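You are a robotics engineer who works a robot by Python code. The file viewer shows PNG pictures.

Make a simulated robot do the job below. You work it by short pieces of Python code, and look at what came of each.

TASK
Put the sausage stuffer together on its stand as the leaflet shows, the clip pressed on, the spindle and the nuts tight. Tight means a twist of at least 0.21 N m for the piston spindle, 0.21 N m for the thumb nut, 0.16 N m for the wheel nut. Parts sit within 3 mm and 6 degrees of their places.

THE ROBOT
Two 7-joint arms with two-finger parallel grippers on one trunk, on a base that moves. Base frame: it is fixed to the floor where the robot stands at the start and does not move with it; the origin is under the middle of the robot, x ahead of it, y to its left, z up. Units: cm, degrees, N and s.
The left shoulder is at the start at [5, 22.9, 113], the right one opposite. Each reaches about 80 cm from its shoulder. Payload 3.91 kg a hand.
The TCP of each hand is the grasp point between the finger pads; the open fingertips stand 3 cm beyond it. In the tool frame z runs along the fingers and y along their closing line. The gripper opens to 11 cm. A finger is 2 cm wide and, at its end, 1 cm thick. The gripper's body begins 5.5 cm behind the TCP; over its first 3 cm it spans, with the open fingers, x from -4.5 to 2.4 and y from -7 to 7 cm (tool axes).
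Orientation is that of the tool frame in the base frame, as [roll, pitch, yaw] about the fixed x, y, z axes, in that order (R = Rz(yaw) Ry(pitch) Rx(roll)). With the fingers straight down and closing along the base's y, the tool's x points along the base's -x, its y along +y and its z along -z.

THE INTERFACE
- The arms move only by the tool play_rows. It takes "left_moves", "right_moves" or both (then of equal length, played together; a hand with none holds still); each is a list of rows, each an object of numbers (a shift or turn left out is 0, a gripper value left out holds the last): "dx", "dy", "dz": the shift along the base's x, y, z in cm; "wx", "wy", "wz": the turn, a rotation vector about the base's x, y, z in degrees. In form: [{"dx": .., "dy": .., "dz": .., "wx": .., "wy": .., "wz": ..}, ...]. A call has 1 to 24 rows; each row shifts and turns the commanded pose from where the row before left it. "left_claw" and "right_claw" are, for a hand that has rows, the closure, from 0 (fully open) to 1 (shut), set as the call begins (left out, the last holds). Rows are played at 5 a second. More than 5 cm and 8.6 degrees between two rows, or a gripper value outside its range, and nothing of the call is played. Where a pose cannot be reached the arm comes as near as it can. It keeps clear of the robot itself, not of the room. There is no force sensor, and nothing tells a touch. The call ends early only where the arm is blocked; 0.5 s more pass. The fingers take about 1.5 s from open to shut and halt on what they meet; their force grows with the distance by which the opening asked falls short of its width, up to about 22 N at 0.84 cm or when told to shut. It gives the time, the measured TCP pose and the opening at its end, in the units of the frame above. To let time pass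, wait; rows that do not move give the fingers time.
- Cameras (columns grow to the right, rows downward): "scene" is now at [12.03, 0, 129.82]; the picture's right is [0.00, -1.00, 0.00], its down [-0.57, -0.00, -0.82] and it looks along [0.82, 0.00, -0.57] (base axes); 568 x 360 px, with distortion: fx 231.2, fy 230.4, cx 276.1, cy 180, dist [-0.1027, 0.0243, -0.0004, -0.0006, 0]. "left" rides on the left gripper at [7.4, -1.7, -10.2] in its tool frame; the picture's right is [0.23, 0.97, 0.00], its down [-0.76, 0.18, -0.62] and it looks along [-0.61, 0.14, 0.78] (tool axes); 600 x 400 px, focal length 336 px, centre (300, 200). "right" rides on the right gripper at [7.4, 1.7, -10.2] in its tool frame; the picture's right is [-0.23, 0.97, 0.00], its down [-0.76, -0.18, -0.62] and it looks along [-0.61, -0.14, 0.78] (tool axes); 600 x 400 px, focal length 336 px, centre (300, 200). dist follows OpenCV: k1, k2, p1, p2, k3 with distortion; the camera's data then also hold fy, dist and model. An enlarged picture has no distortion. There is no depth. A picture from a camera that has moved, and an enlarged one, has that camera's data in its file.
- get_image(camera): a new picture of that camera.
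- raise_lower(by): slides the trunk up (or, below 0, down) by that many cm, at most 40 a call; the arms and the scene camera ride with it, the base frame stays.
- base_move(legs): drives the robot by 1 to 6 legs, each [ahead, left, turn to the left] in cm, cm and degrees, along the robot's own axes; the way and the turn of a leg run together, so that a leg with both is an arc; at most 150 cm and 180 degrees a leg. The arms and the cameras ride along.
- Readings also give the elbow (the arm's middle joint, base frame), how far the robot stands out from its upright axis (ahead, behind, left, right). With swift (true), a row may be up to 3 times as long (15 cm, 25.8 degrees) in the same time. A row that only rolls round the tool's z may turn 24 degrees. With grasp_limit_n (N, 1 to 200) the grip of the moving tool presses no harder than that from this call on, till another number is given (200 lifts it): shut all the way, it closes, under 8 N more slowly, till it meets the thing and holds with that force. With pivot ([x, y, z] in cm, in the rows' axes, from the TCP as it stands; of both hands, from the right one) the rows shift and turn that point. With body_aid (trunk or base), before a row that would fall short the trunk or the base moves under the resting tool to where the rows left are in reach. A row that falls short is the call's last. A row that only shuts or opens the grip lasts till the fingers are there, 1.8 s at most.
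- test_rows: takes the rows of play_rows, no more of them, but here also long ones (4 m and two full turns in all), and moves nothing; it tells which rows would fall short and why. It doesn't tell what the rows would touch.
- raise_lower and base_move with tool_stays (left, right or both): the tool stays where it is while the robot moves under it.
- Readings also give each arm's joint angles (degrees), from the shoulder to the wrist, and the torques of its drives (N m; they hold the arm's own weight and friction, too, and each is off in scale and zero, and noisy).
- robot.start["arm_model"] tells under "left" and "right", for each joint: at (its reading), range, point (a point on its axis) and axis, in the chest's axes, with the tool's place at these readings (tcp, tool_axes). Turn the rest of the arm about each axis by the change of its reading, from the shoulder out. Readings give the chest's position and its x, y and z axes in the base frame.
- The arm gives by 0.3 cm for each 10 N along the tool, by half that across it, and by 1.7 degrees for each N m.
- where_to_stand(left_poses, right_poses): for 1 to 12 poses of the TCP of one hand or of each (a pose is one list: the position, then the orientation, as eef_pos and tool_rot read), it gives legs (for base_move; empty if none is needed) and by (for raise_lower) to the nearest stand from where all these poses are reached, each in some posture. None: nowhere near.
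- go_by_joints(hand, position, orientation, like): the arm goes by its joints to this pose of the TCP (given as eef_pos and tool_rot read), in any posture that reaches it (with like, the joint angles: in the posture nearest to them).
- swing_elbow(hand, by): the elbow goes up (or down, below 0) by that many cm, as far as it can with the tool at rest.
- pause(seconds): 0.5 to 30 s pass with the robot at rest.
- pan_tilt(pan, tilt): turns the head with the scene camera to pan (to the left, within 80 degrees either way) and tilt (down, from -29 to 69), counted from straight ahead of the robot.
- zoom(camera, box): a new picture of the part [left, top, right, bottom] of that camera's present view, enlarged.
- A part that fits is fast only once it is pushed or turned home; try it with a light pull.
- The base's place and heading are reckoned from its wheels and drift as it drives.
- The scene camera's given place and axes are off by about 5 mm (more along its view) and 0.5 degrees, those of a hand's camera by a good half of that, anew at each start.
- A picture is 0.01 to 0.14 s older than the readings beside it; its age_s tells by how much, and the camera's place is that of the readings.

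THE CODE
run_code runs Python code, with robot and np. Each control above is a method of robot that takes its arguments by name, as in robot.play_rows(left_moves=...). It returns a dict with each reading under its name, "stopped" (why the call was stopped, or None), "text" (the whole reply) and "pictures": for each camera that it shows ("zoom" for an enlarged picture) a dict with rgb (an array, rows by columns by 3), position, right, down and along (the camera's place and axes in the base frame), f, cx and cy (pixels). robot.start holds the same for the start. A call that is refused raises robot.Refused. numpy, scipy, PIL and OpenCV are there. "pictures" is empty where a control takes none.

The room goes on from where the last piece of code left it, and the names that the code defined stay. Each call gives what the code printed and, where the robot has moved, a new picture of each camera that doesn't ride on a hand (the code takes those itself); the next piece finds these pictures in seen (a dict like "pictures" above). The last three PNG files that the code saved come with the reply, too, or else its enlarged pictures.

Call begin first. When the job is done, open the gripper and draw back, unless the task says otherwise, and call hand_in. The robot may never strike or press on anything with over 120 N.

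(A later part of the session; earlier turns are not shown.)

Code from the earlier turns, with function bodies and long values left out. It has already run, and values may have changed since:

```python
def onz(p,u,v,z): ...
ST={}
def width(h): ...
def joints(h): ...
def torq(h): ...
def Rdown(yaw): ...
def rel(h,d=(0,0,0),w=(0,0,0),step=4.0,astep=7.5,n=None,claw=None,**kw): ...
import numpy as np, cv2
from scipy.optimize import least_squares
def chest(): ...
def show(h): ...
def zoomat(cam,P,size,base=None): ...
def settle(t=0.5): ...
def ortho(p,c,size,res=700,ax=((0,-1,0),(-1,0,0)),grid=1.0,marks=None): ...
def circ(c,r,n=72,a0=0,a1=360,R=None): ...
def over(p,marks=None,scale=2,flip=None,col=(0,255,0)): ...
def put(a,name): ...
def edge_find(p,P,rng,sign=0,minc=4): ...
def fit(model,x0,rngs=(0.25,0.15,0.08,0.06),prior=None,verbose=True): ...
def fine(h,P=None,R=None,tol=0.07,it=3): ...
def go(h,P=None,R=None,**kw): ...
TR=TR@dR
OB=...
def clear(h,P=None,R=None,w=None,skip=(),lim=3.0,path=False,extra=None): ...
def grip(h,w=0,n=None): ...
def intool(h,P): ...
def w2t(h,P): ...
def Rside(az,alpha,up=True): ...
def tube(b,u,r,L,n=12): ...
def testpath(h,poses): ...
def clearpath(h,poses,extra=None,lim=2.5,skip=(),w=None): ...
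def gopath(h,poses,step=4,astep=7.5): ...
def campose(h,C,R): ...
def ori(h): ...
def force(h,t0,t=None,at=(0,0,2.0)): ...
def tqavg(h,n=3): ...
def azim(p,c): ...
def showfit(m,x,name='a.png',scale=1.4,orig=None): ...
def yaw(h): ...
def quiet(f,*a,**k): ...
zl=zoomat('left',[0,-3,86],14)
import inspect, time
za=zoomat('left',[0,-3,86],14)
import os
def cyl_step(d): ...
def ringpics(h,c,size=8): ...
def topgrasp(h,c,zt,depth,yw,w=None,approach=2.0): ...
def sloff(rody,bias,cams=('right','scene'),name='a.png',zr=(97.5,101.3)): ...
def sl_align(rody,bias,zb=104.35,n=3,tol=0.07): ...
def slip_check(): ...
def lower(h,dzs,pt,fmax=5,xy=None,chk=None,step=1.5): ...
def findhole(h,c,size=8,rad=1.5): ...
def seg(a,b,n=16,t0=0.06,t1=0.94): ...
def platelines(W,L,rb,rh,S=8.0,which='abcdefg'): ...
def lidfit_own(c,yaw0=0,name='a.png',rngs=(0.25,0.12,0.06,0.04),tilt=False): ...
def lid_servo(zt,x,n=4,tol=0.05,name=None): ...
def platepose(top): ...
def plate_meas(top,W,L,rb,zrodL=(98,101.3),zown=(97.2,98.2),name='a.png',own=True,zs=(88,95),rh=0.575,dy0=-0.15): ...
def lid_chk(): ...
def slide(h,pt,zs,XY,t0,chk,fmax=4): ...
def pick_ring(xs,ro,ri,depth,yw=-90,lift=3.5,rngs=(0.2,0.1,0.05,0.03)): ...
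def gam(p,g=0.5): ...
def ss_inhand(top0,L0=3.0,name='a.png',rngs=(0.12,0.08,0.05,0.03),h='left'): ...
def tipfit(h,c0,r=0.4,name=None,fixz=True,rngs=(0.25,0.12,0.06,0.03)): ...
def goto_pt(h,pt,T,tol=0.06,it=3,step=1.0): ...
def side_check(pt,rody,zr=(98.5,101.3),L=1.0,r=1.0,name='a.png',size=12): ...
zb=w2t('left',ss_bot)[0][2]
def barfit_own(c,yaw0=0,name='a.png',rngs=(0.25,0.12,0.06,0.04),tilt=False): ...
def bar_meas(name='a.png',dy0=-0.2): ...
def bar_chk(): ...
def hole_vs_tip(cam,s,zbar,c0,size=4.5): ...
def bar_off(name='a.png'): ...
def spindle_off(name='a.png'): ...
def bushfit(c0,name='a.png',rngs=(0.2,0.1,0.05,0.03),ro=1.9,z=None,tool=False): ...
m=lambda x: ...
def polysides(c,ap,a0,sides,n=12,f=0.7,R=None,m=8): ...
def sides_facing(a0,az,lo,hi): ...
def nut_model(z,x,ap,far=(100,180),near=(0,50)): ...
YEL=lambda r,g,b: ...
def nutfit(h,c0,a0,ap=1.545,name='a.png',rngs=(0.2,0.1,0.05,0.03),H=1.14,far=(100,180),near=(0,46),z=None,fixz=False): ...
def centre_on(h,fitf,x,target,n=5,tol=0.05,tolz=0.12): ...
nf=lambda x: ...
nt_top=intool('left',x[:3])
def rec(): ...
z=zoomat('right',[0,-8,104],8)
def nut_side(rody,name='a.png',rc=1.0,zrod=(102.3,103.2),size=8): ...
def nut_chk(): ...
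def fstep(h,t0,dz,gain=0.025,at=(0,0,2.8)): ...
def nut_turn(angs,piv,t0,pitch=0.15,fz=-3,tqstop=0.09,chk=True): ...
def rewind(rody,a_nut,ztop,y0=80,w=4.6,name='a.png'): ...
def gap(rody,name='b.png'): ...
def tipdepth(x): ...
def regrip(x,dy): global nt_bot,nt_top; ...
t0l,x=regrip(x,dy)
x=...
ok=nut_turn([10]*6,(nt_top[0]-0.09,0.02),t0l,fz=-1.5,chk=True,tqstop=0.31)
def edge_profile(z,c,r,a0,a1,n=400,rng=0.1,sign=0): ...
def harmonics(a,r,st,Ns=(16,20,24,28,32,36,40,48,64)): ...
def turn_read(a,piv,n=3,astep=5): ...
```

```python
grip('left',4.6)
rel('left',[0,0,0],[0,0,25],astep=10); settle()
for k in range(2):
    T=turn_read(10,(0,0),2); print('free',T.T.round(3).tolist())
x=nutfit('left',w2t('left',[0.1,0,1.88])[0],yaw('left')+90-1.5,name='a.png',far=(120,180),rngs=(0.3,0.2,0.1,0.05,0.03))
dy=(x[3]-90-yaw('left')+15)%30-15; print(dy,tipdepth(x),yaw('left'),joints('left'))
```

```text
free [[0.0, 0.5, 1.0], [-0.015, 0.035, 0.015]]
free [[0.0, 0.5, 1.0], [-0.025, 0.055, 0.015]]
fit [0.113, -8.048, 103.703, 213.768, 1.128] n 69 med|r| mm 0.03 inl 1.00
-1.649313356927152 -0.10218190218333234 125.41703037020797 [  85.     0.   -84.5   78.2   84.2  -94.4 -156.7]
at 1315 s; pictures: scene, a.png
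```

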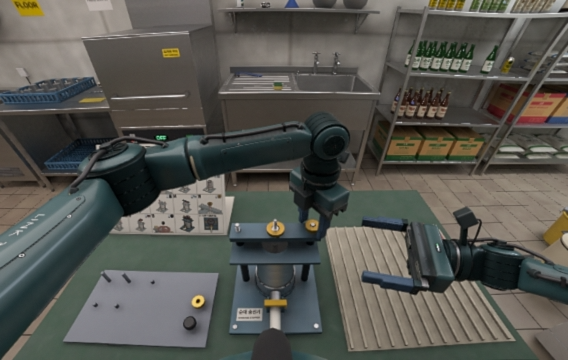

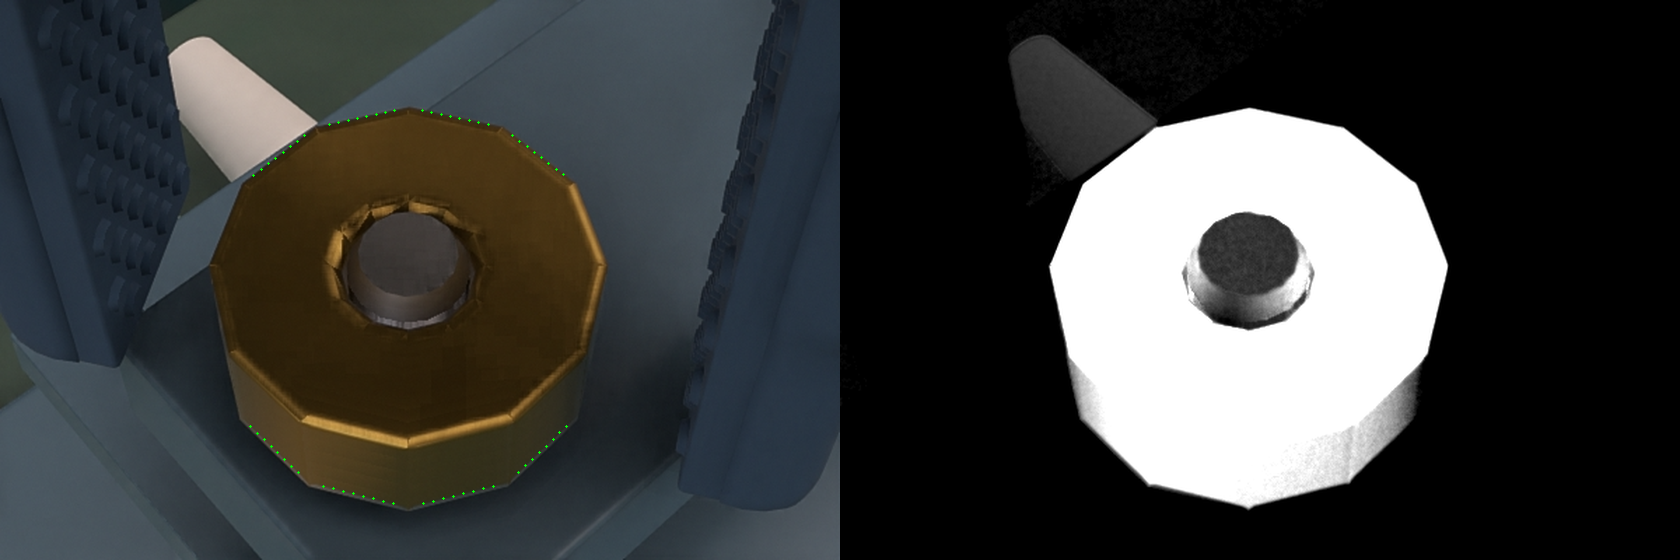

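```python
rel('left',[0,0,0],[0,0,120+dy],astep=15); settle()
x=nutfit('left',w2t('left',[0.1,0,1.88])[0],x[3],name=None,far=(120,180),rngs=(0.3,0.2,0.1,0.05,0.03)); dy=(x[3]-90-yaw('left')+15)%30-15; print(dy)
t0l,x=regrip(x,dy); a_before=x[3]
def nut_state():
    x=quiet(nutfit,'left',w2t('left',nt_top)[0],yaw('left')+90+SL[0],far=(120,180),rngs=(0.15,0.1,0.05,0.03),name=None); SL[0]=x[3]-90-yaw('left')
    return 'in hand %s slip %.1f nut angle %.1f w %.2f'%(intool('left',x[:3]).round(2),SL[0],x[3],width('left'))
SL=[0]; print(nut_state())
for k in range(2):
    T=turn_read(9,(nt_top[0]-0.09,0.02),1); print(T[:,1].round(3),nut_state())
```

```text
fit [0.032, -7.827, 103.744, 213.782, 1.144] n 61 med|r| mm 0.01 inl 1.00
0.27361039801979814
in tool [0.03 0.   1.87]
w 3.03 top [ 0.02 -0.01  1.88] F [ 0.  -0.1 -0.3] tq7 base 0.025
in hand [ 0.02 -0.01  1.88] slip 0.4 nut angle -26.2 w 3.03
[-0.34 -0.2 ] in hand [ 0.01 -0.01  1.87] slip 1.5 nut angle -33.6 w 3.03
[-0.34 -0.28] in hand [-0.   -0.01  1.88] slip 2.3 nut angle -41.9 w 3.03
at 1322 s; pictures: scene, 4086_zoom.png, 4091_zoom.png, 4096_zoom.png
```

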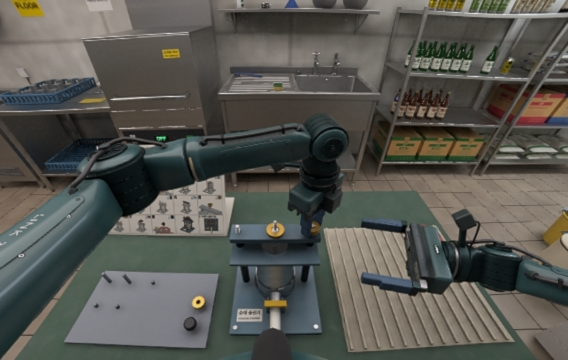

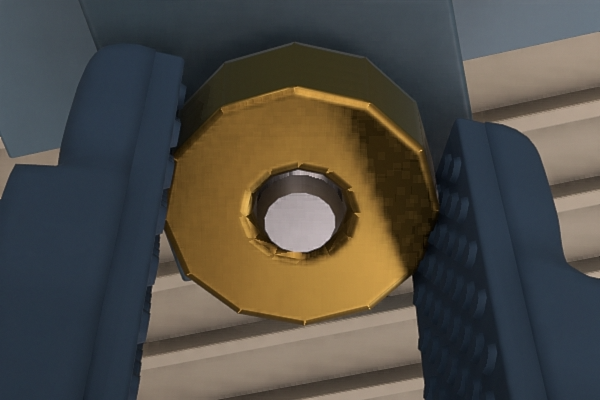

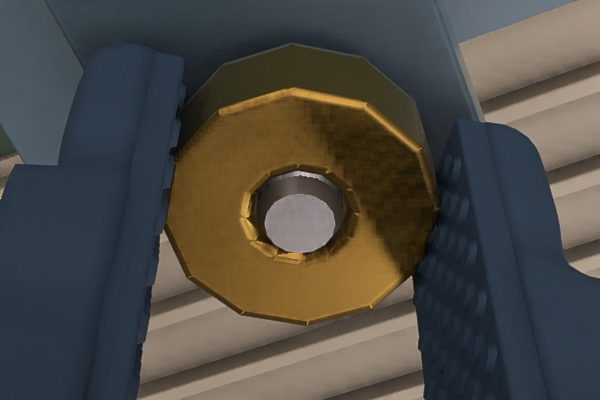

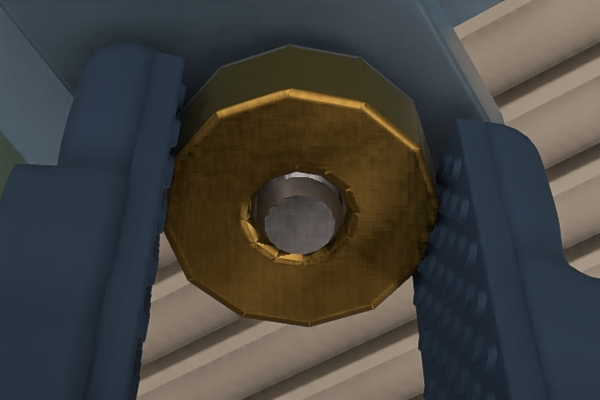

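```python
grip('left',4.6); rel('left',[0,0,6],step=2); settle()
OB['nutR']=('cyl',0,-8,1.6,102,103.95)
R=Rdown(-90); path=[((-3,5,112),R),((-6,21,108),R),((-7.1,21,90),R)]
print(clearpath('left',path),testpath('left',path)); gopath('left',path); show('left')
zn1=zoomat('left',[-7.1,19.8,82.3],8); put(ortho(zn1,[-7.1,19.8,82.6],4.4,700,grid=0.5),'a.png')
```

```text
{} every row is in reach
left P [-7.45 21.3  89.57] rot(vs down) [  0.37   0.03 -89.92] w 4.53 j [ 65.5  54.3 -92.1 117.   66.5 -77.5 -24. ] tq [10.59  1.87  4.65  2.1   0.04  0.02  0.07] elbow [-21.19  47.07 116.11] chest [-44.13   0.09 124.27]
at 1329 s; pictures: scene, a.png
```

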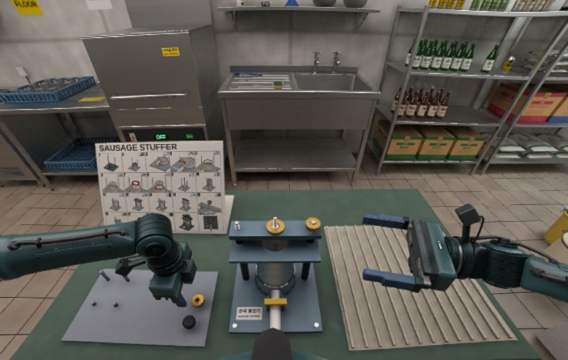

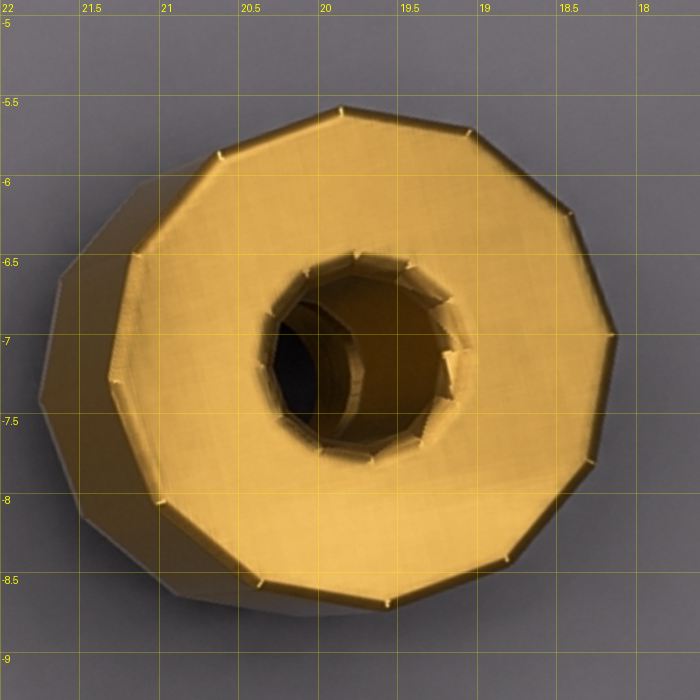

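```python
x=nutfit('left',[-7.15,19.71,82.6],-10,z=zn1,name=None,rngs=(0.12,0.06,0.03))
for k in(0,1,2):
    P,R=topgrasp('left',x,x[2],1.15,x[3]-90+30*k); print(k,clear('left',P,R,4.6,skip=('nut2','table')))
x[3]+=60
P,R=topgrasp('left',x,x[2],1.15,x[3]-90); P=P+R[:,1]*0.06
go('left',P+[0,0,4],R); go('left',P+[0,0,1.8],R); fine('left',P+[0,0,1.8],R,it=1)
x=nutfit('left',x[:3],x[3],name='b.png',rngs=(0.3,0.2,0.1,0.05,0.03))
x=centre_on('left',nf,x,[0.09,0,1.85],tol=0.06)
print('yaw err',x[3]-90-yaw('left'))
print(grip('left',0,10),grip('left',0,200))
rel('left',[0,0,2.5],step=1); rel('left',[0,0,4]); settle()
x=nutfit('left',w2t('left',[0.09,0,1.9])[0],yaw('left')+90,far=(120,180),rngs=(0.2,0.12,0.06,0.03)); nt_top=intool('left',x[:3]); print(nt_top)
```

```text
fit [-7.144, 19.663, 82.591, -9.84, 1.138] n 69 med|r| mm 0.01 inl 1.00
0 {'fingers-tray': 0.59, 'fingers-knob': 0.47}
1 {'fingers-tray': 0.59, 'fingers-knob': 0.48}
2 {'fingers-tray': 0.59, 'fingers-knob': 1.95}
fit [-7.306, 19.675, 82.608, 50.341, 1.14] n 76 med|r| mm 0.01 inl 1.00
in tool [0.06 0.12 1.85]
yaw err -0.22144812441604245
3.09 3.04
fit [-7.28, 19.569, 88.954, 50.412, 1.14] n 61 med|r| mm 0.01 inl 1.00
[ 0.05 -0.02  1.86]
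at 1341 s; pictures: scene, b.png, a.png
```

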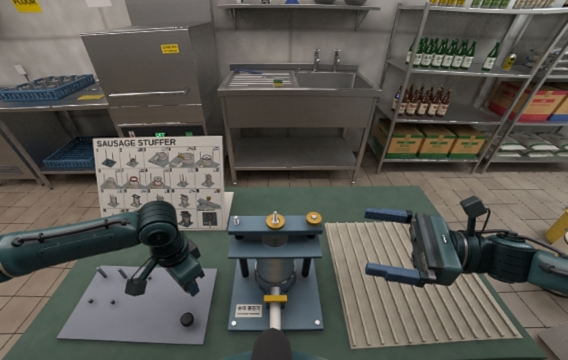

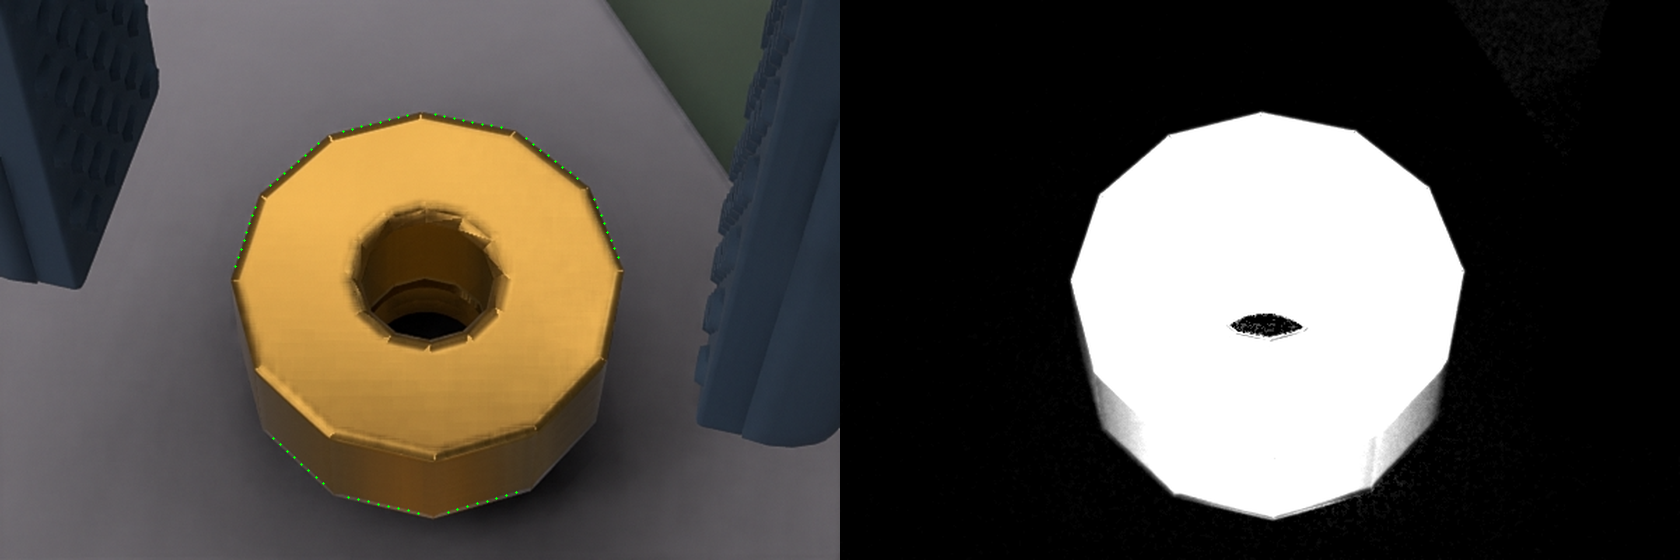

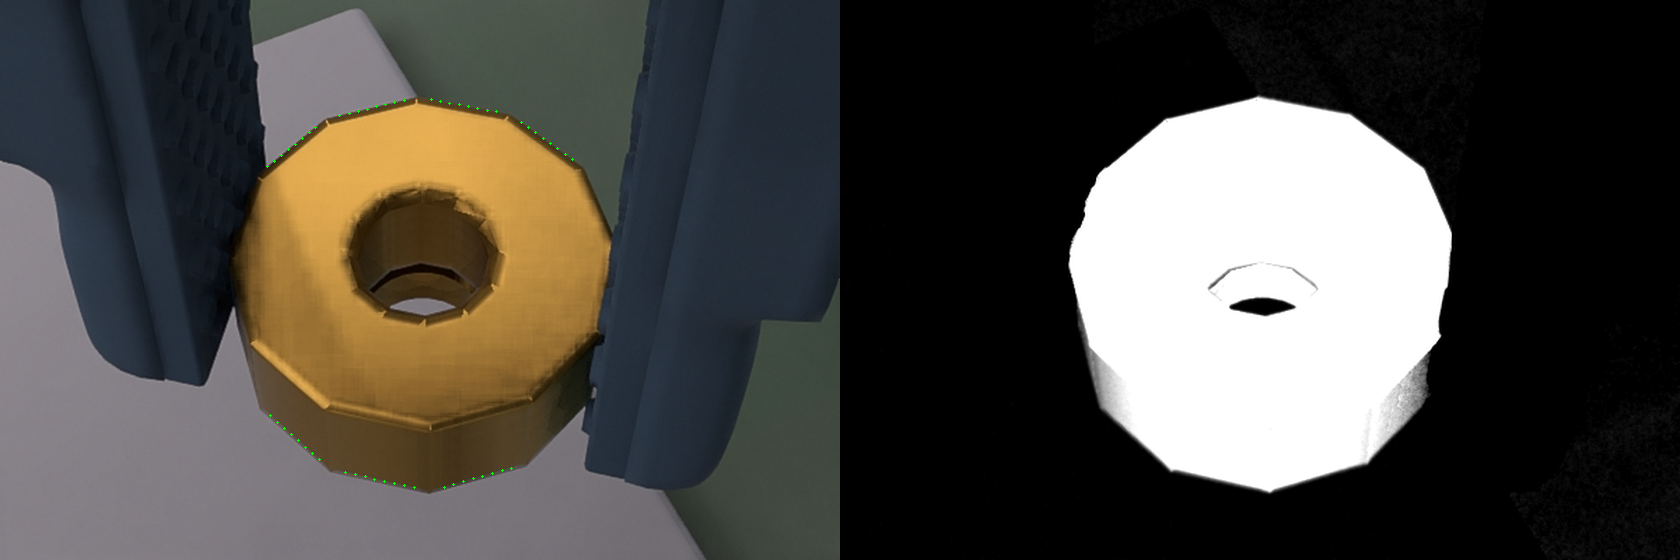

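```python
nt_bot=nt_top+[0,0,1.8]; OB.pop('nut2'); ntload=tube(nt_top,[0,0,1],1.6,1.8,16)
path=[((-6,21,103),Rdown(-30)),((-3,17,112),Rdown(-10)),((-0.1,8.1,112),Rdown(10))]
print(clearpath('left',path,extra=ntload),testpath('left',path)); gopath('left',path)
rel('left',[0,0,0],[0,0,70],astep=16); settle(); fine('left',(-0.1,8.0,111.8),Rdown(80),it=2); show('left')
tp=tipfit('left',[-0.12,7.95,103.8],name='b.png',rngs=(0.35,0.2,0.1,0.05,0.03))
goto_pt('left',nt_bot,[tp[0]+0.05,tp[1]-0.03,104.15],it=3)
e=nut_side(8)
```

```text
{} every row is in reach
left P [ -0.17   7.96 111.84] rot(vs down) [-0.12 -0.07 79.74] w 3.04 j [  93.4   27.6  -80.1   99.9   94.9 -100.7  152.9] tq [14.3  -0.3   5.86 -0.39  0.02  0.12  0.07] elbow [-10.79  35.25 125.17] chest [-44.13   0.07 123.01]
fit [-0.06, 7.886, 103.8, 0.4] n 34 med|r| mm 0.02 inl 1.00
at [  0.02   7.95 104.09] target [ -0.01   7.86 104.15]
side: t [-0.96  0.27] d -0.011 rod r 0.44 q 0.96 [-0.27  7.68 -0.01]
at 1352 s; pictures: scene, b.png, a.png
```

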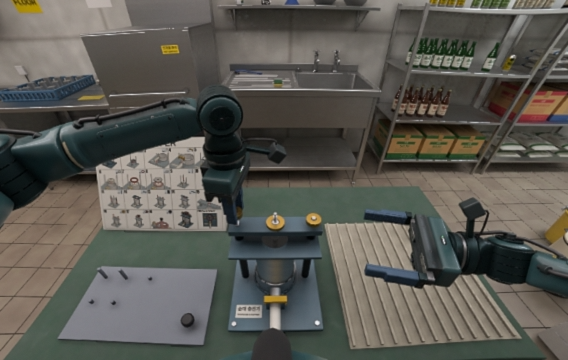

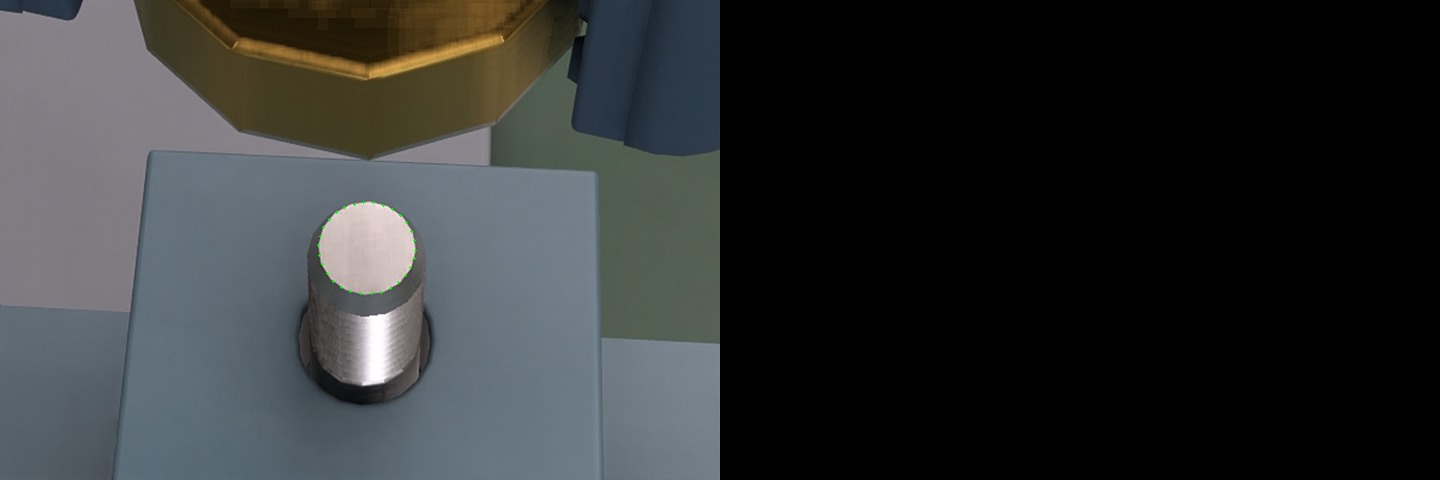

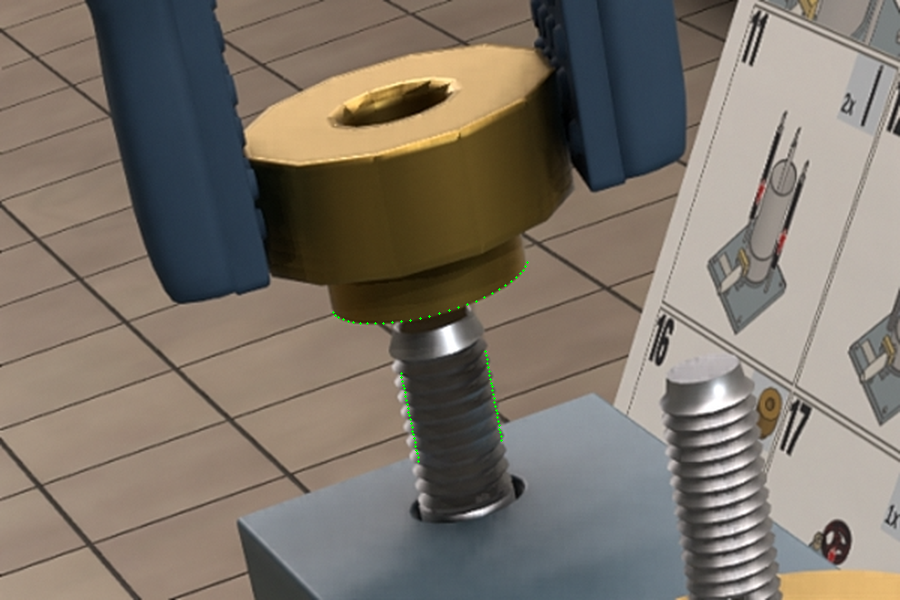

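```python
t0l=tqavg('left')
rel('left',[-0.02,-0.1,-0.3]); settle(); print(w2t('left',nt_bot)[0])
for k in range(12):
    zb_=w2t('left',nt_bot)[0][2]
    F=fstep('left',t0l,0.22 if zb_>102.95 else 0.12)
    if F[2]<-2.8: break
print(nut_chk())
zb_=w2t('left',nt_bot)[0][2]; assert zb_<102.9
ok=nut_turn([60]*5,(nt_top[0]-0.09,0.02),t0l)
def rewind(rody,a_nut,ztop,y0=80,w=4.6,name='a.png'):
    rel('left',[0,0,0.1]); grip('left',w)
    back=(y0-yaw('left'))%360; rel('left',[0,0,0],[0,0,back],astep=20); settle()
    x=nutfit('left',[-0.04,rody-0.12,ztop],a_nut,name=name,far=(120,180),rngs=(0.3,0.2,0.1,0.05,0.03))
    dy=(x[3]-90-yaw('left')+15)%30-15
    print('nut',x,'dyaw %.1f'%dy); return x,dy
x,dy=rewind(8,yaw('left')+90,104.25); print('tip depth',tipdepth(x)); zg=gap(8)
```

```text
[ -0.     7.68 103.85]
c [ 0.01 -0.01] dz 0.22 got 0.19 [ -0.07   7.75 103.66] F [ 0.19 -1.14 -2.18  0.05 -0.03 -0.  ]
c [-0.    0.03] dz 0.22 got 0.28 [ -0.06   7.82 103.39] F [-0.33  0.36  0.52 -0.06 -0.05  0.02]
c [ 0.01 -0.01] dz 0.22 got 0.35 [ -0.03   7.82 103.04] F [-0.4   0.33  0.06 -0.07 -0.09 -0.  ]
c [ 0.01 -0.01] dz 0.22 got 0.08 [  0.05   7.72 102.96] F [-0.57  0.58  0.01 -0.12 -0.15 -0.01]
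c [ 0.01 -0.01] dz 0.22 got 0.24 [  0.08   7.86 102.72] F [ 2.13 -0.91 -0.14 -0.   -0.05  0.01]
c [-0.05  0.02] dz 0.12 got 0.11 [ -0.02   7.88 102.6 ] F [ 0.81 -0.79  0.18  0.09 -0.14 -0.  ]
c [-0.02  0.02] dz 0.12 got 0.00 [ -0.02   7.89 102.6 ] F [-0.54 -0.19 -3.18 -0.02 -0.12  0.01]
(array([ 0.02, -0.02,  1.9 ]), np.float64(0.1))
yaw 20 [ -0.33   7.91 102.56] w 3.04 dtq7 -0.02 F [ 1.4 -3.  -4.1] (array([ 0.03, -0.01,  1.89]), np.float64(-0.0))
yaw -40 [ -0.21   8.07 102.52] w 3.04 dtq7 -0.05 F [ 1.6 -2.5 -3.6] (array([ 0.03, -0.01,  1.89]), np.float64(0.2))
yaw -100 [ -0.06   8.22 102.42] w 3.04 dtq7 -0.00 F [-0.8 -2.7 -0.9] (array([ 0.03, -0.01,  1.89]), np.float64(0.1))
yaw -160 [  0.06   8.1  102.57] w 3.04 dtq7 -0.03 F [-6.   0.6 -0.7] (array([ 0.03, -0.02,  1.9 ]), np.float64(-0.0))
yaw 139 [  0.09   8.03 102.38] w 3.04 dtq7 -0.02 F [-3.3 -0.2 -3.1] (array([ 0.03, -0.02,  1.91]), np.float64(0.2))
fit [-0.061, 7.963, 104.145, 229.881, 1.139] n 69 med|r| mm 0.01 inl 1.00
nut [ -0.06   7.96 104.14 229.88   1.14] dyaw -0.2
tip depth 0.3945475630864337
at 1377 s; pictures: scene, a.png, b.png
```

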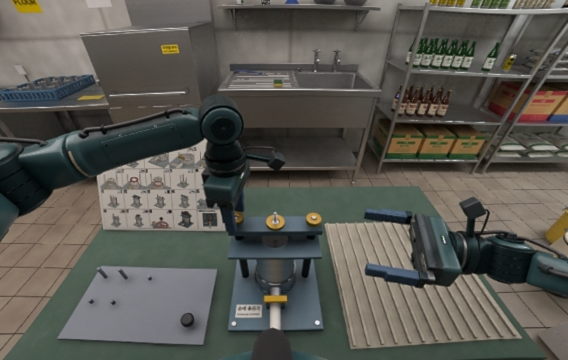

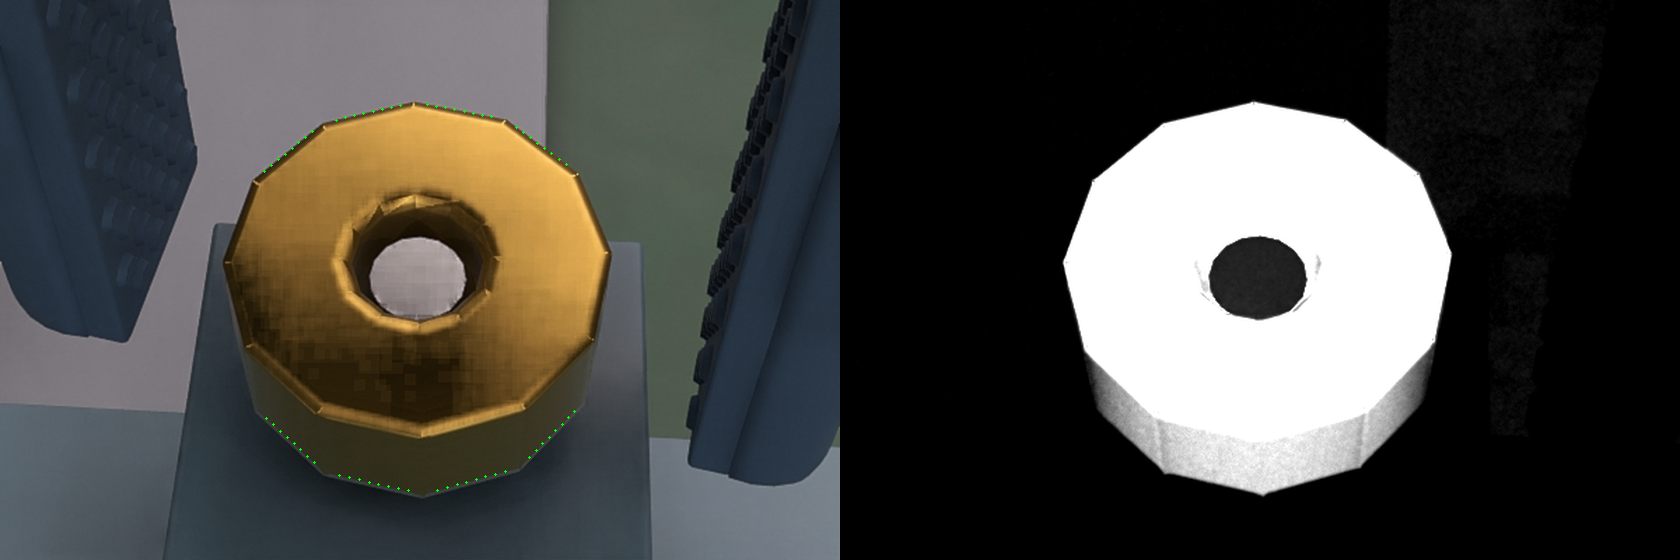

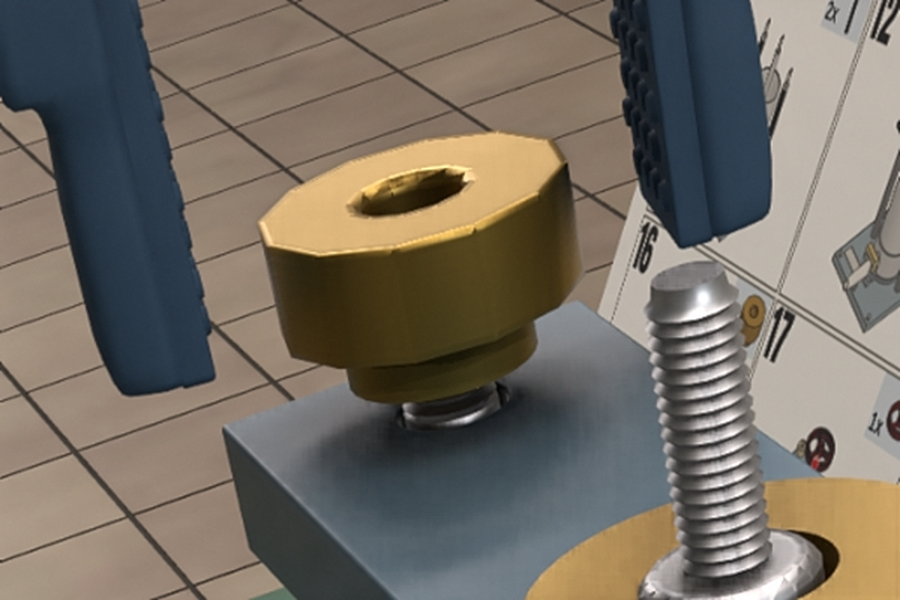

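```python
for k in range(3):
    t0l,x=regrip(x,dy)
    ok=nut_turn([75]*4,(nt_top[0]-0.09,0.02),t0l,fz=-1.5,chk=False,tqstop=0.09)
    if not ok: break
    x,dy=rewind(8,yaw('left')+90,104.1-0.12*k); print('tip depth',tipdepth(x),chest())
zg=gap(8)
```

```text
in tool [ 0.08 -0.03  1.99]
w 3.06 top [ 0.09 -0.02  1.99] F [-0.3 -0.8  0.4] tq7 base 0.05500000000000001
yaw 5 [ -0.26   7.97 102.44] w 3.06 dtq7 -0.02 F [ 0.7 -3.4 -2.9] 
yaw -70 [ -0.13   8.2  102.32] w 3.06 dtq7 -0.03 F [ 0.3 -4.6 -3.1] 
yaw -145 [  0.09   8.1  102.3 ] w 3.06 dtq7 -0.04 F [-4.1 -0.3  0.4] 
yaw 140 [  0.02   7.91 102.34] w 3.06 dtq7 -0.03 F [-0.9  3.3 -3.7] 
fit [0.003, 7.868, 104.108, 229.746, 1.139] n 69 med|r| mm 0.01 inl 1.00
nut [  0.     7.87 104.11 229.75   1.14] dyaw -0.4
tip depth 0.26916405216542216 [-44.16   0.12 123.38]
in tool [0.14 0.02 1.99]
w 3.04 top [ 0.15 -0.02  1.97] F [ 1.4 -0.5  0. ] tq7 base 0.06
yaw 5 [ -0.23   7.94 102.21] w 3.04 dtq7 -0.03 F [ 3.  -7.1 -3.2] 
yaw -70 [ -0.19   8.19 102.31] w 3.04 dtq7 -0.03 F [-0.4 -6.7 -2.6] 
yaw -145 [  0.01   8.26 102.25] w 3.04 dtq7 -0.09 F [-1.  -2.4  0.4] 
yaw 140 [  0.13   8.01 102.16] w 3.04 dtq7 -0.01 F [-1.3 -3.3 -0.1] 
fit [0.034, 7.89, 104.039, 230.158, 1.135] n 61 med|r| mm 0.01 inl 1.00
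nut [  0.03   7.89 104.04 230.16   1.14] dyaw 0.4
tip depth 0.14301017980425001 [-44.22   0.1  123.91]
in tool [ 0.1  -0.01  1.88]
w 3.02 top [ 0.12 -0.02  1.88] F [ 0.6 -0.8  0.2] tq7 base 0.06
yaw 5 [ -0.18   7.96 102.17] w 3.02 dtq7 -0.07 F [ 2.7 -3.7 -2.5] 
yaw -70 [ -0.25   8.15 102.14] w 3.02 dtq7 -0.05 F [ 1.2 -5.2  1.4] 
yaw -145 [  0.04   8.11 102.1 ] w 3.02 dtq7 -0.05 F [-3.9 -2.9 -2.7] 
yaw 140 [  0.07   8.01 102.07] w 3.02 dtq7 0.03 F [ 0.2 -0.5 -0. ] 
fit [-0.021, 7.852, 103.828, 230.281, 1.135] n 61 med|r| mm 0.01 inl 1.00
nut [ -0.02   7.85 103.83 230.28   1.13] dyaw 0.3
tip depth 0.01979985042899557 [-44.14   0.08 124.07]
at 1433 s; pictures: scene, a.png, b.png
```

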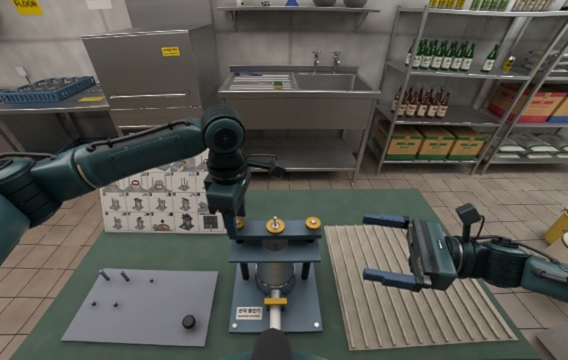

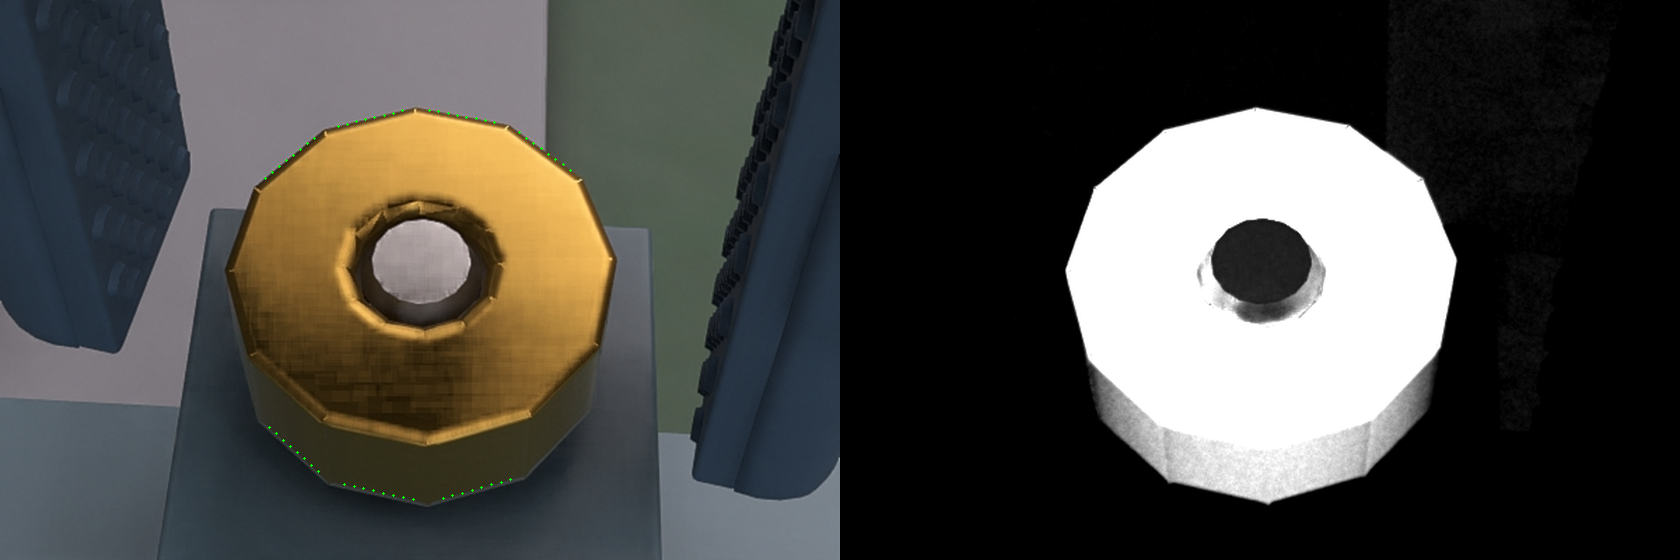

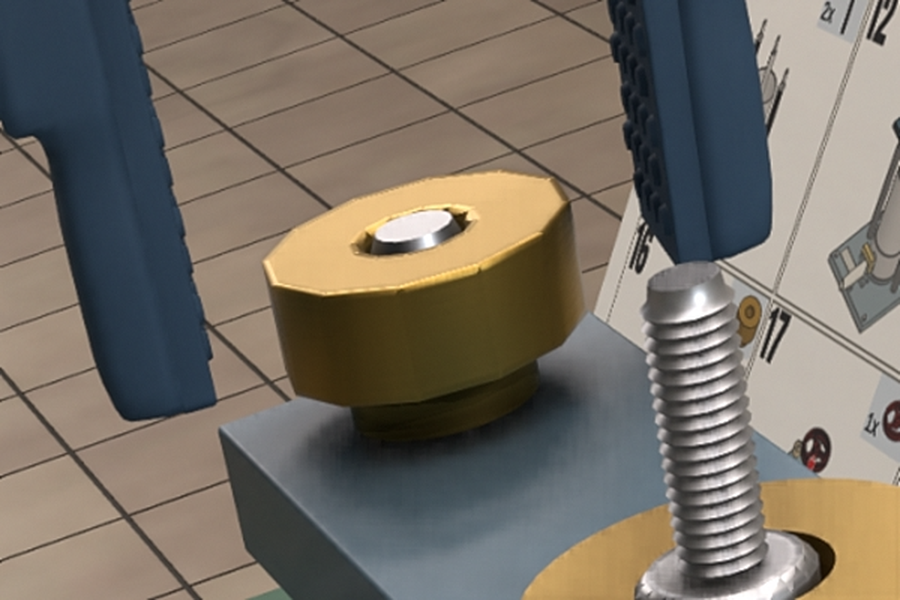

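```python
t0l,x=regrip(x,dy); SL=[0]; LOG=[]; ang=0
def raw_turn(a,piv,pitch=0.15,dz=0,astep=5):
    pv=ori('left')@np.array([piv[0],piv[1],0.]); pv[2]=0
    rel('left',[0,0,-pitch*a/360-dz],[0,0,-a],astep=astep,pivot=[float(v) for v in TR@pv]); q0=torq('left')[6]; settle(); return q0,torq('left')[6]
for k in range(20):
    q0,q1=raw_turn(15,(nt_top[0]-0.09,0.02)); ang+=15; LOG.append((ang,q0,q1))
    print(ang,'imm %.2f later %.2f'%(q0,q1),force('left',t0l,at=(0,0,2.8))[:3].round(1),nut_state() if k>14 else '')
    if q0<-0.31: break
```

```text
in tool [0.12 0.03 1.92]
w 3.06 top [ 0.13 -0.02  1.81] F [ 2.9 -0.1  2.3] tq7 base 0.07
15 imm -0.02 later 0.03 [ 2.9 -0.1  2. ] 
30 imm -0.02 later 0.00 [ 2.8 -0.2  2.4] 
45 imm -0.02 later 0.02 [ 5.  -0.4  2.6] 
60 imm 0.00 later 0.03 [ 4.5 -0.3  2.6] 
75 imm -0.01 later 0.05 [ 4.5 -2.8  2.1] 
90 imm -0.02 later 0.01 [ 3.7 -2.7  2.2] 
105 imm -0.03 later 0.05 [ 3.2 -2.   4.4] 
120 imm -0.03 later 0.01 [ 3.4 -2.6  4. ] 
135 imm -0.03 later 0.00 [ 3.4 -4.3  3.5] 
150 imm -0.04 later -0.01 [ 3.3 -3.9  1.9] 
165 imm -0.04 later -0.01 [ 3.4 -1.5  2.6] 
180 imm -0.06 later 0.00 [ 3.6 -1.8  4.7] 
195 imm -0.05 later -0.01 [ 3.8 -2.3  4.5] 
210 imm -0.06 later -0.01 [ 1.4 -3.1  8.3] 
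225 imm -0.07 later -0.06 [ 2.3 -2.9  8.5] 
240 imm -0.11 later -0.07 [ 2.1 -3.2  8.6] in hand [ 0.16 -0.03  1.84] slip 0.4 nut angle -69.7 w 3.06
255 imm -0.14 later -0.06 [ 2.4 -3.4  6.7] in hand [ 0.14 -0.02  1.86] slip 0.5 nut angle -84.2 w 3.06
270 imm -0.17 later -0.14 [ 2.4 -3.5  8.2] in hand [ 0.14 -0.02  1.86] slip 0.6 nut angle 261.0 w 3.06
285 imm -0.20 later -0.13 [ 2.3 -3.8  6.2] in hand [ 0.15 -0.02  1.86] slip 0.9 nut angle 245.9 w 3.06
300 imm -0.26 later -0.17 [ 3.8 -1.5  6.4] in hand [ 0.13 -0.02  1.88] slip 1.4 nut angle 231.6 w 3.06
at 1466 s; pictures: scene, 4415_zoom.png, 4420_zoom.png, 4425_zoom.png
```

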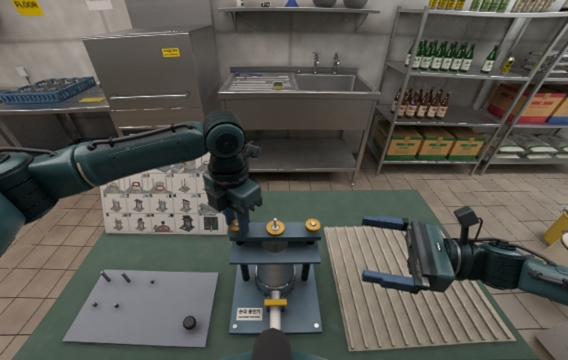

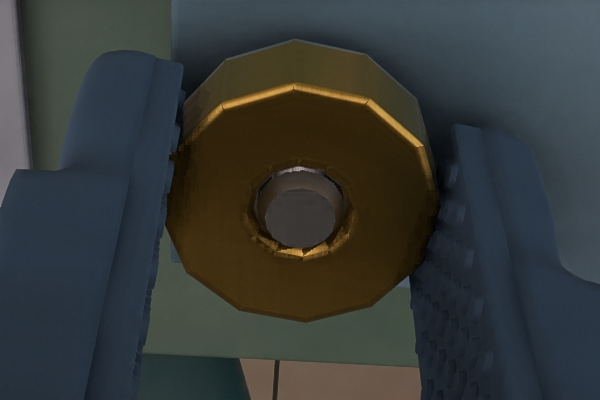

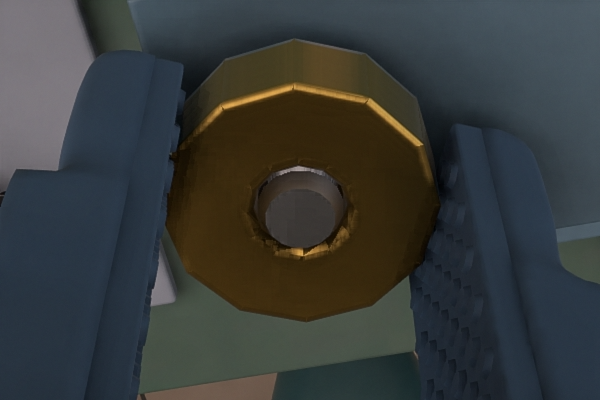

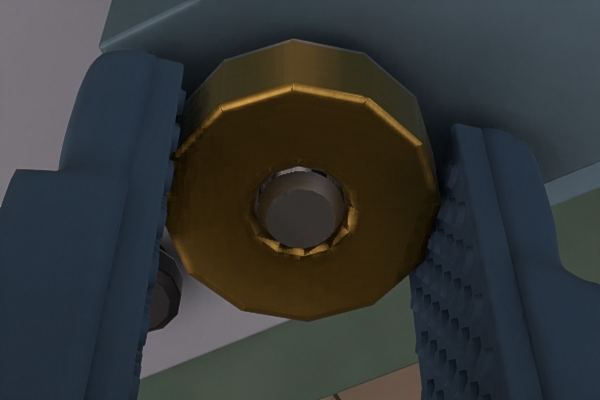

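```python
grip('left',4.6); rel('left',[0,0,0],[0,0,120+SL[0]],astep=15); settle()
x=nutfit('left',w2t('left',[0.1,0,1.88])[0],yaw('left')+90,name=None,far=(120,180),rngs=(0.3,0.2,0.1,0.05,0.03)); dy=(x[3]-90-yaw('left')+15)%30-15; print(dy)
t0l,x=regrip(x,dy); SL=[0]; print(nut_state())
for k in range(4):
    q0,q1=raw_turn(9,(nt_top[0]-0.09,0.02)); print('imm %.2f later %.2f'%(q0,q1),nut_state())
    if q0<-0.305: break
grip('left',4.6); print(tipdepth(quiet(nutfit,'left',w2t('left',nt_top)[0],yaw('left')+90+SL[0],name=None,far=(120,180))))
rel('left',[0,0,6],step=2); settle()
OB['nutL']=('cyl',0,8,1.6,102,103.95)
put(over(zoomat('right',[0,0,102],24),None,1.5),'a.png')
```

```text
fit [-0.155, 8.227, 103.764, -8.499, 1.147] n 61 med|r| mm 0.01 inl 1.00
0.29644981271307813
in tool [0.08 0.03 1.88]
w 3.08 top [ 0.1  -0.02  1.89] F [-1.7  1.2 -0.3] tq7 base 0.04
in hand [ 0.1  -0.02  1.89] slip 0.3 nut angle -8.4 w 3.08
imm -0.28 later -0.18 in hand [ 0.08 -0.02  1.89] slip 1.1 nut angle -16.1 w 3.08
imm -0.30 later -0.18 in hand [ 0.07 -0.02  1.89] slip 1.5 nut angle -24.7 w 3.08
imm -0.34 later -0.22 in hand [ 0.06 -0.02  1.89] slip 1.8 nut angle -33.6 w 3.08
-0.1051988710048164
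at 1479 s; pictures: scene, a.png
```

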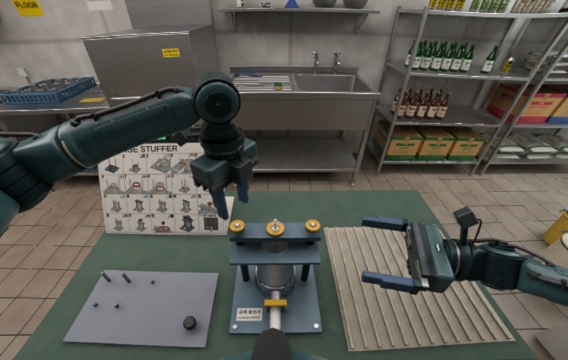

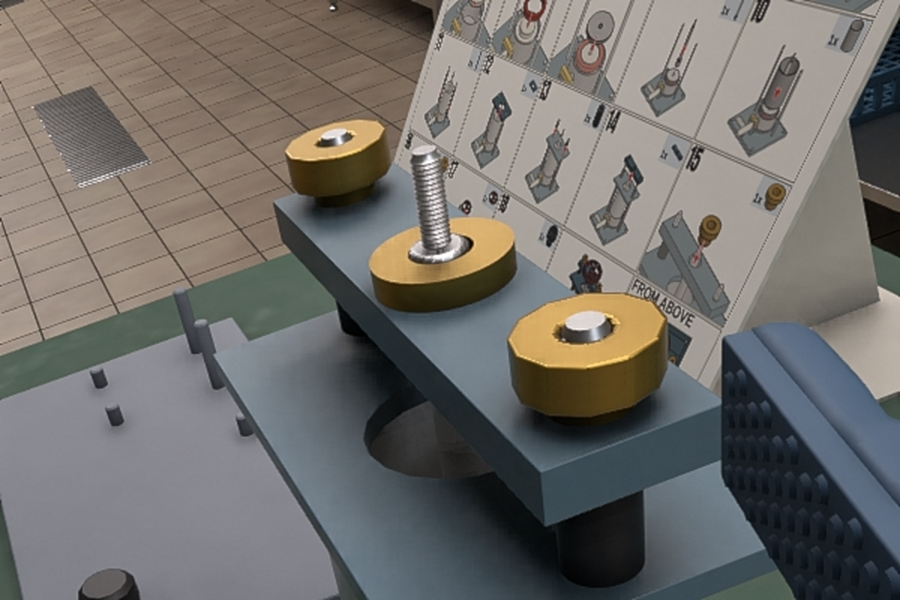

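```python
Rr=Rside(20,25,False); Pr=campose('left',[2,20,104],Rr); print(Pr)
pl=[((-3,14,114),Rdown(-60)),((2,22,108),Rdown(10)),(Pr,Rr)]
print(clearpath('left',pl,w=8),testpath('left',pl))
path=[((-4,-26,108),Rside(82,50)),((11,-44,98),Rdown(-90))]
print(clearpath('right',path),testpath('right',path)); gopath('right',path); show('right')
zw1=zoomat('right',[12,-48.5,82.3],20); put(over(zw1,None,1.6),'a.png')
zw0=zoomat('scene',[12,-48.5,82.3],16); put(ortho(zw1,[12,-48.5,82.6],13,800),'b.png')
```

```text
[11.77 25.37 97.88]
{'fingers-leaflet': -0.02, 'body-leaflet': 1.16} every row is in reach
{} every row is in reach
right P [ 10.89 -43.67  97.99] rot(vs down) [  0.21  -0.35 -89.75] w 11.02 j [  70.1   50.7  -67.2   61.1 -104.5   89.9  -82.6] tq [13.79  4.43  6.13  0.2  -0.19 -0.02 -0.09] elbow [-19.29 -45.71 117.72] chest [-44.15   0.05 123.97]
at 1482 s; pictures: scene, a.png, b.png
```

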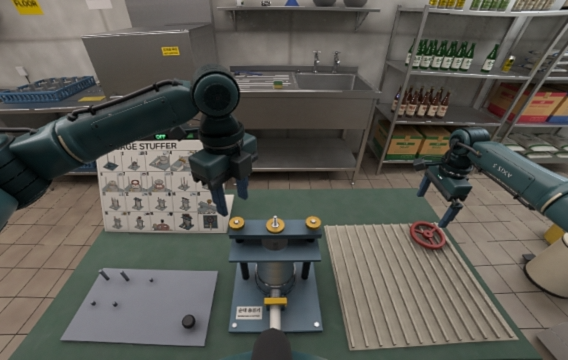

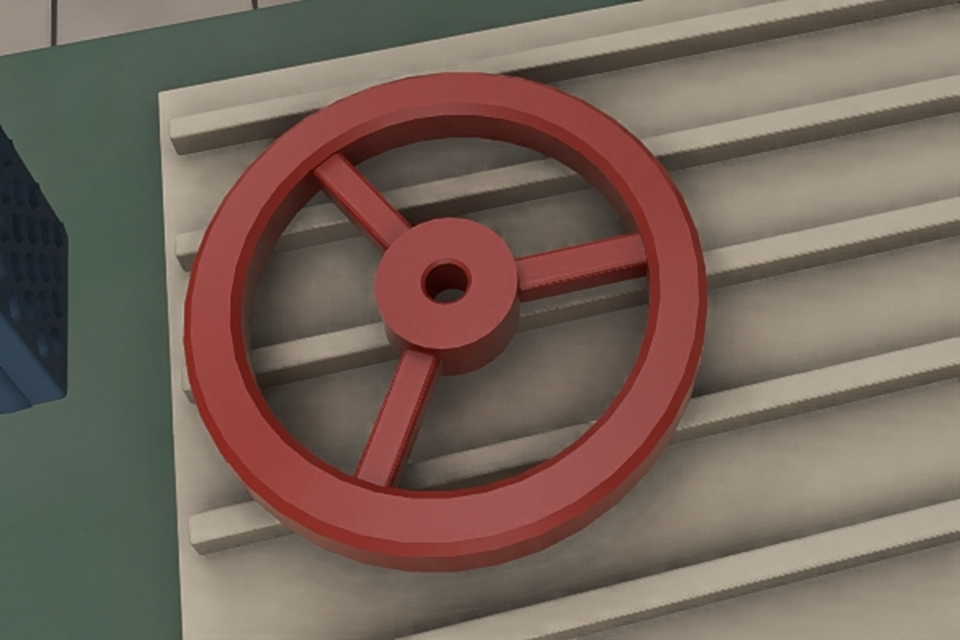

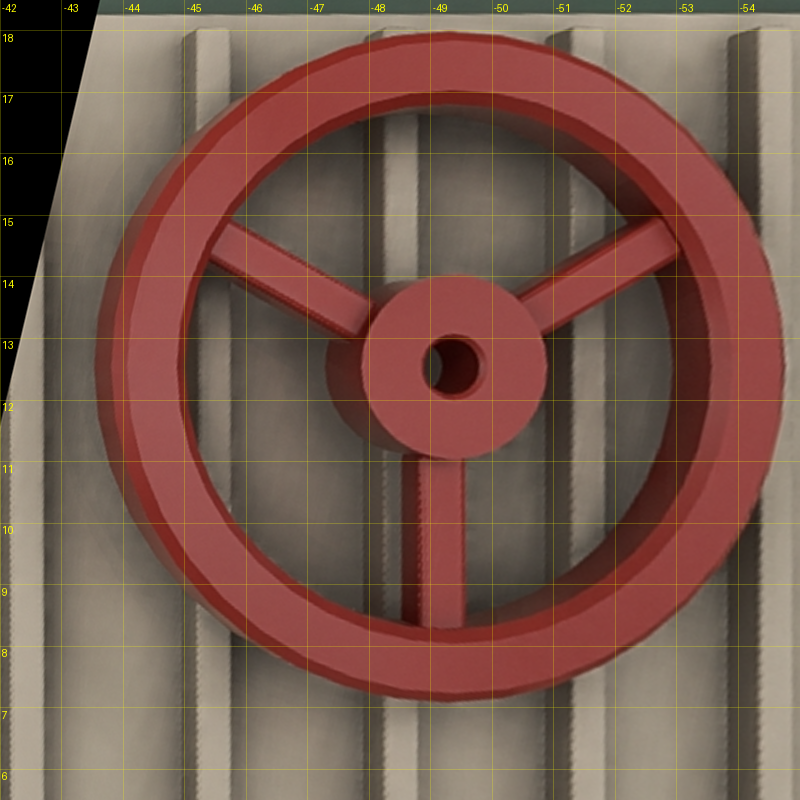

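```python
def m(x):
    z=zw1; c=x[:3]; a=azim(z,c[:2]); cr=c-[0,0,x[4]]
    return [(z,circ(c,1.5,40,a+95,a+265)),(z,circ(c,1.5,16,a-50,a+50)),(z,circ(c,x[3],24,0,350)),(z,circ(cr,x[5],40,a-80,a+80)),(z,circ(cr,x[6],70,0,355)),(z,circ(c-[0,0,x[7]],1.5,10,a-10,a+60)),(z,circ(cr-[0,0,0.22],x[8],50,a+100,a+260))]
x=fit(m,[12.55,-49.38,82.6,0.52,0.15,5.27,4.42,1.4,5.48],rngs=(0.1,0.06,0.04)); showfit(m,x,'a.png',1.7); xw=x
```

```text
fit [12.538, -49.374, 82.617, 0.514, -0.009, 5.297, 4.491, 1.362, 5.507] n 248 med|r| mm 0.04 inl 0.97
at 1482 s; pictures: none, as the robot has not moved
```

View a.png

```text
The path a.png is not an absolute path, it should start with `/`. Maybe you meant /a.png?
```

```python
put(over(zw1,[k[1] for k in m(xw)],2),'c.png'); print(os.getcwd())
```

```text
/workdir/runs/start0
at 1482 s; pictures: c.png
```

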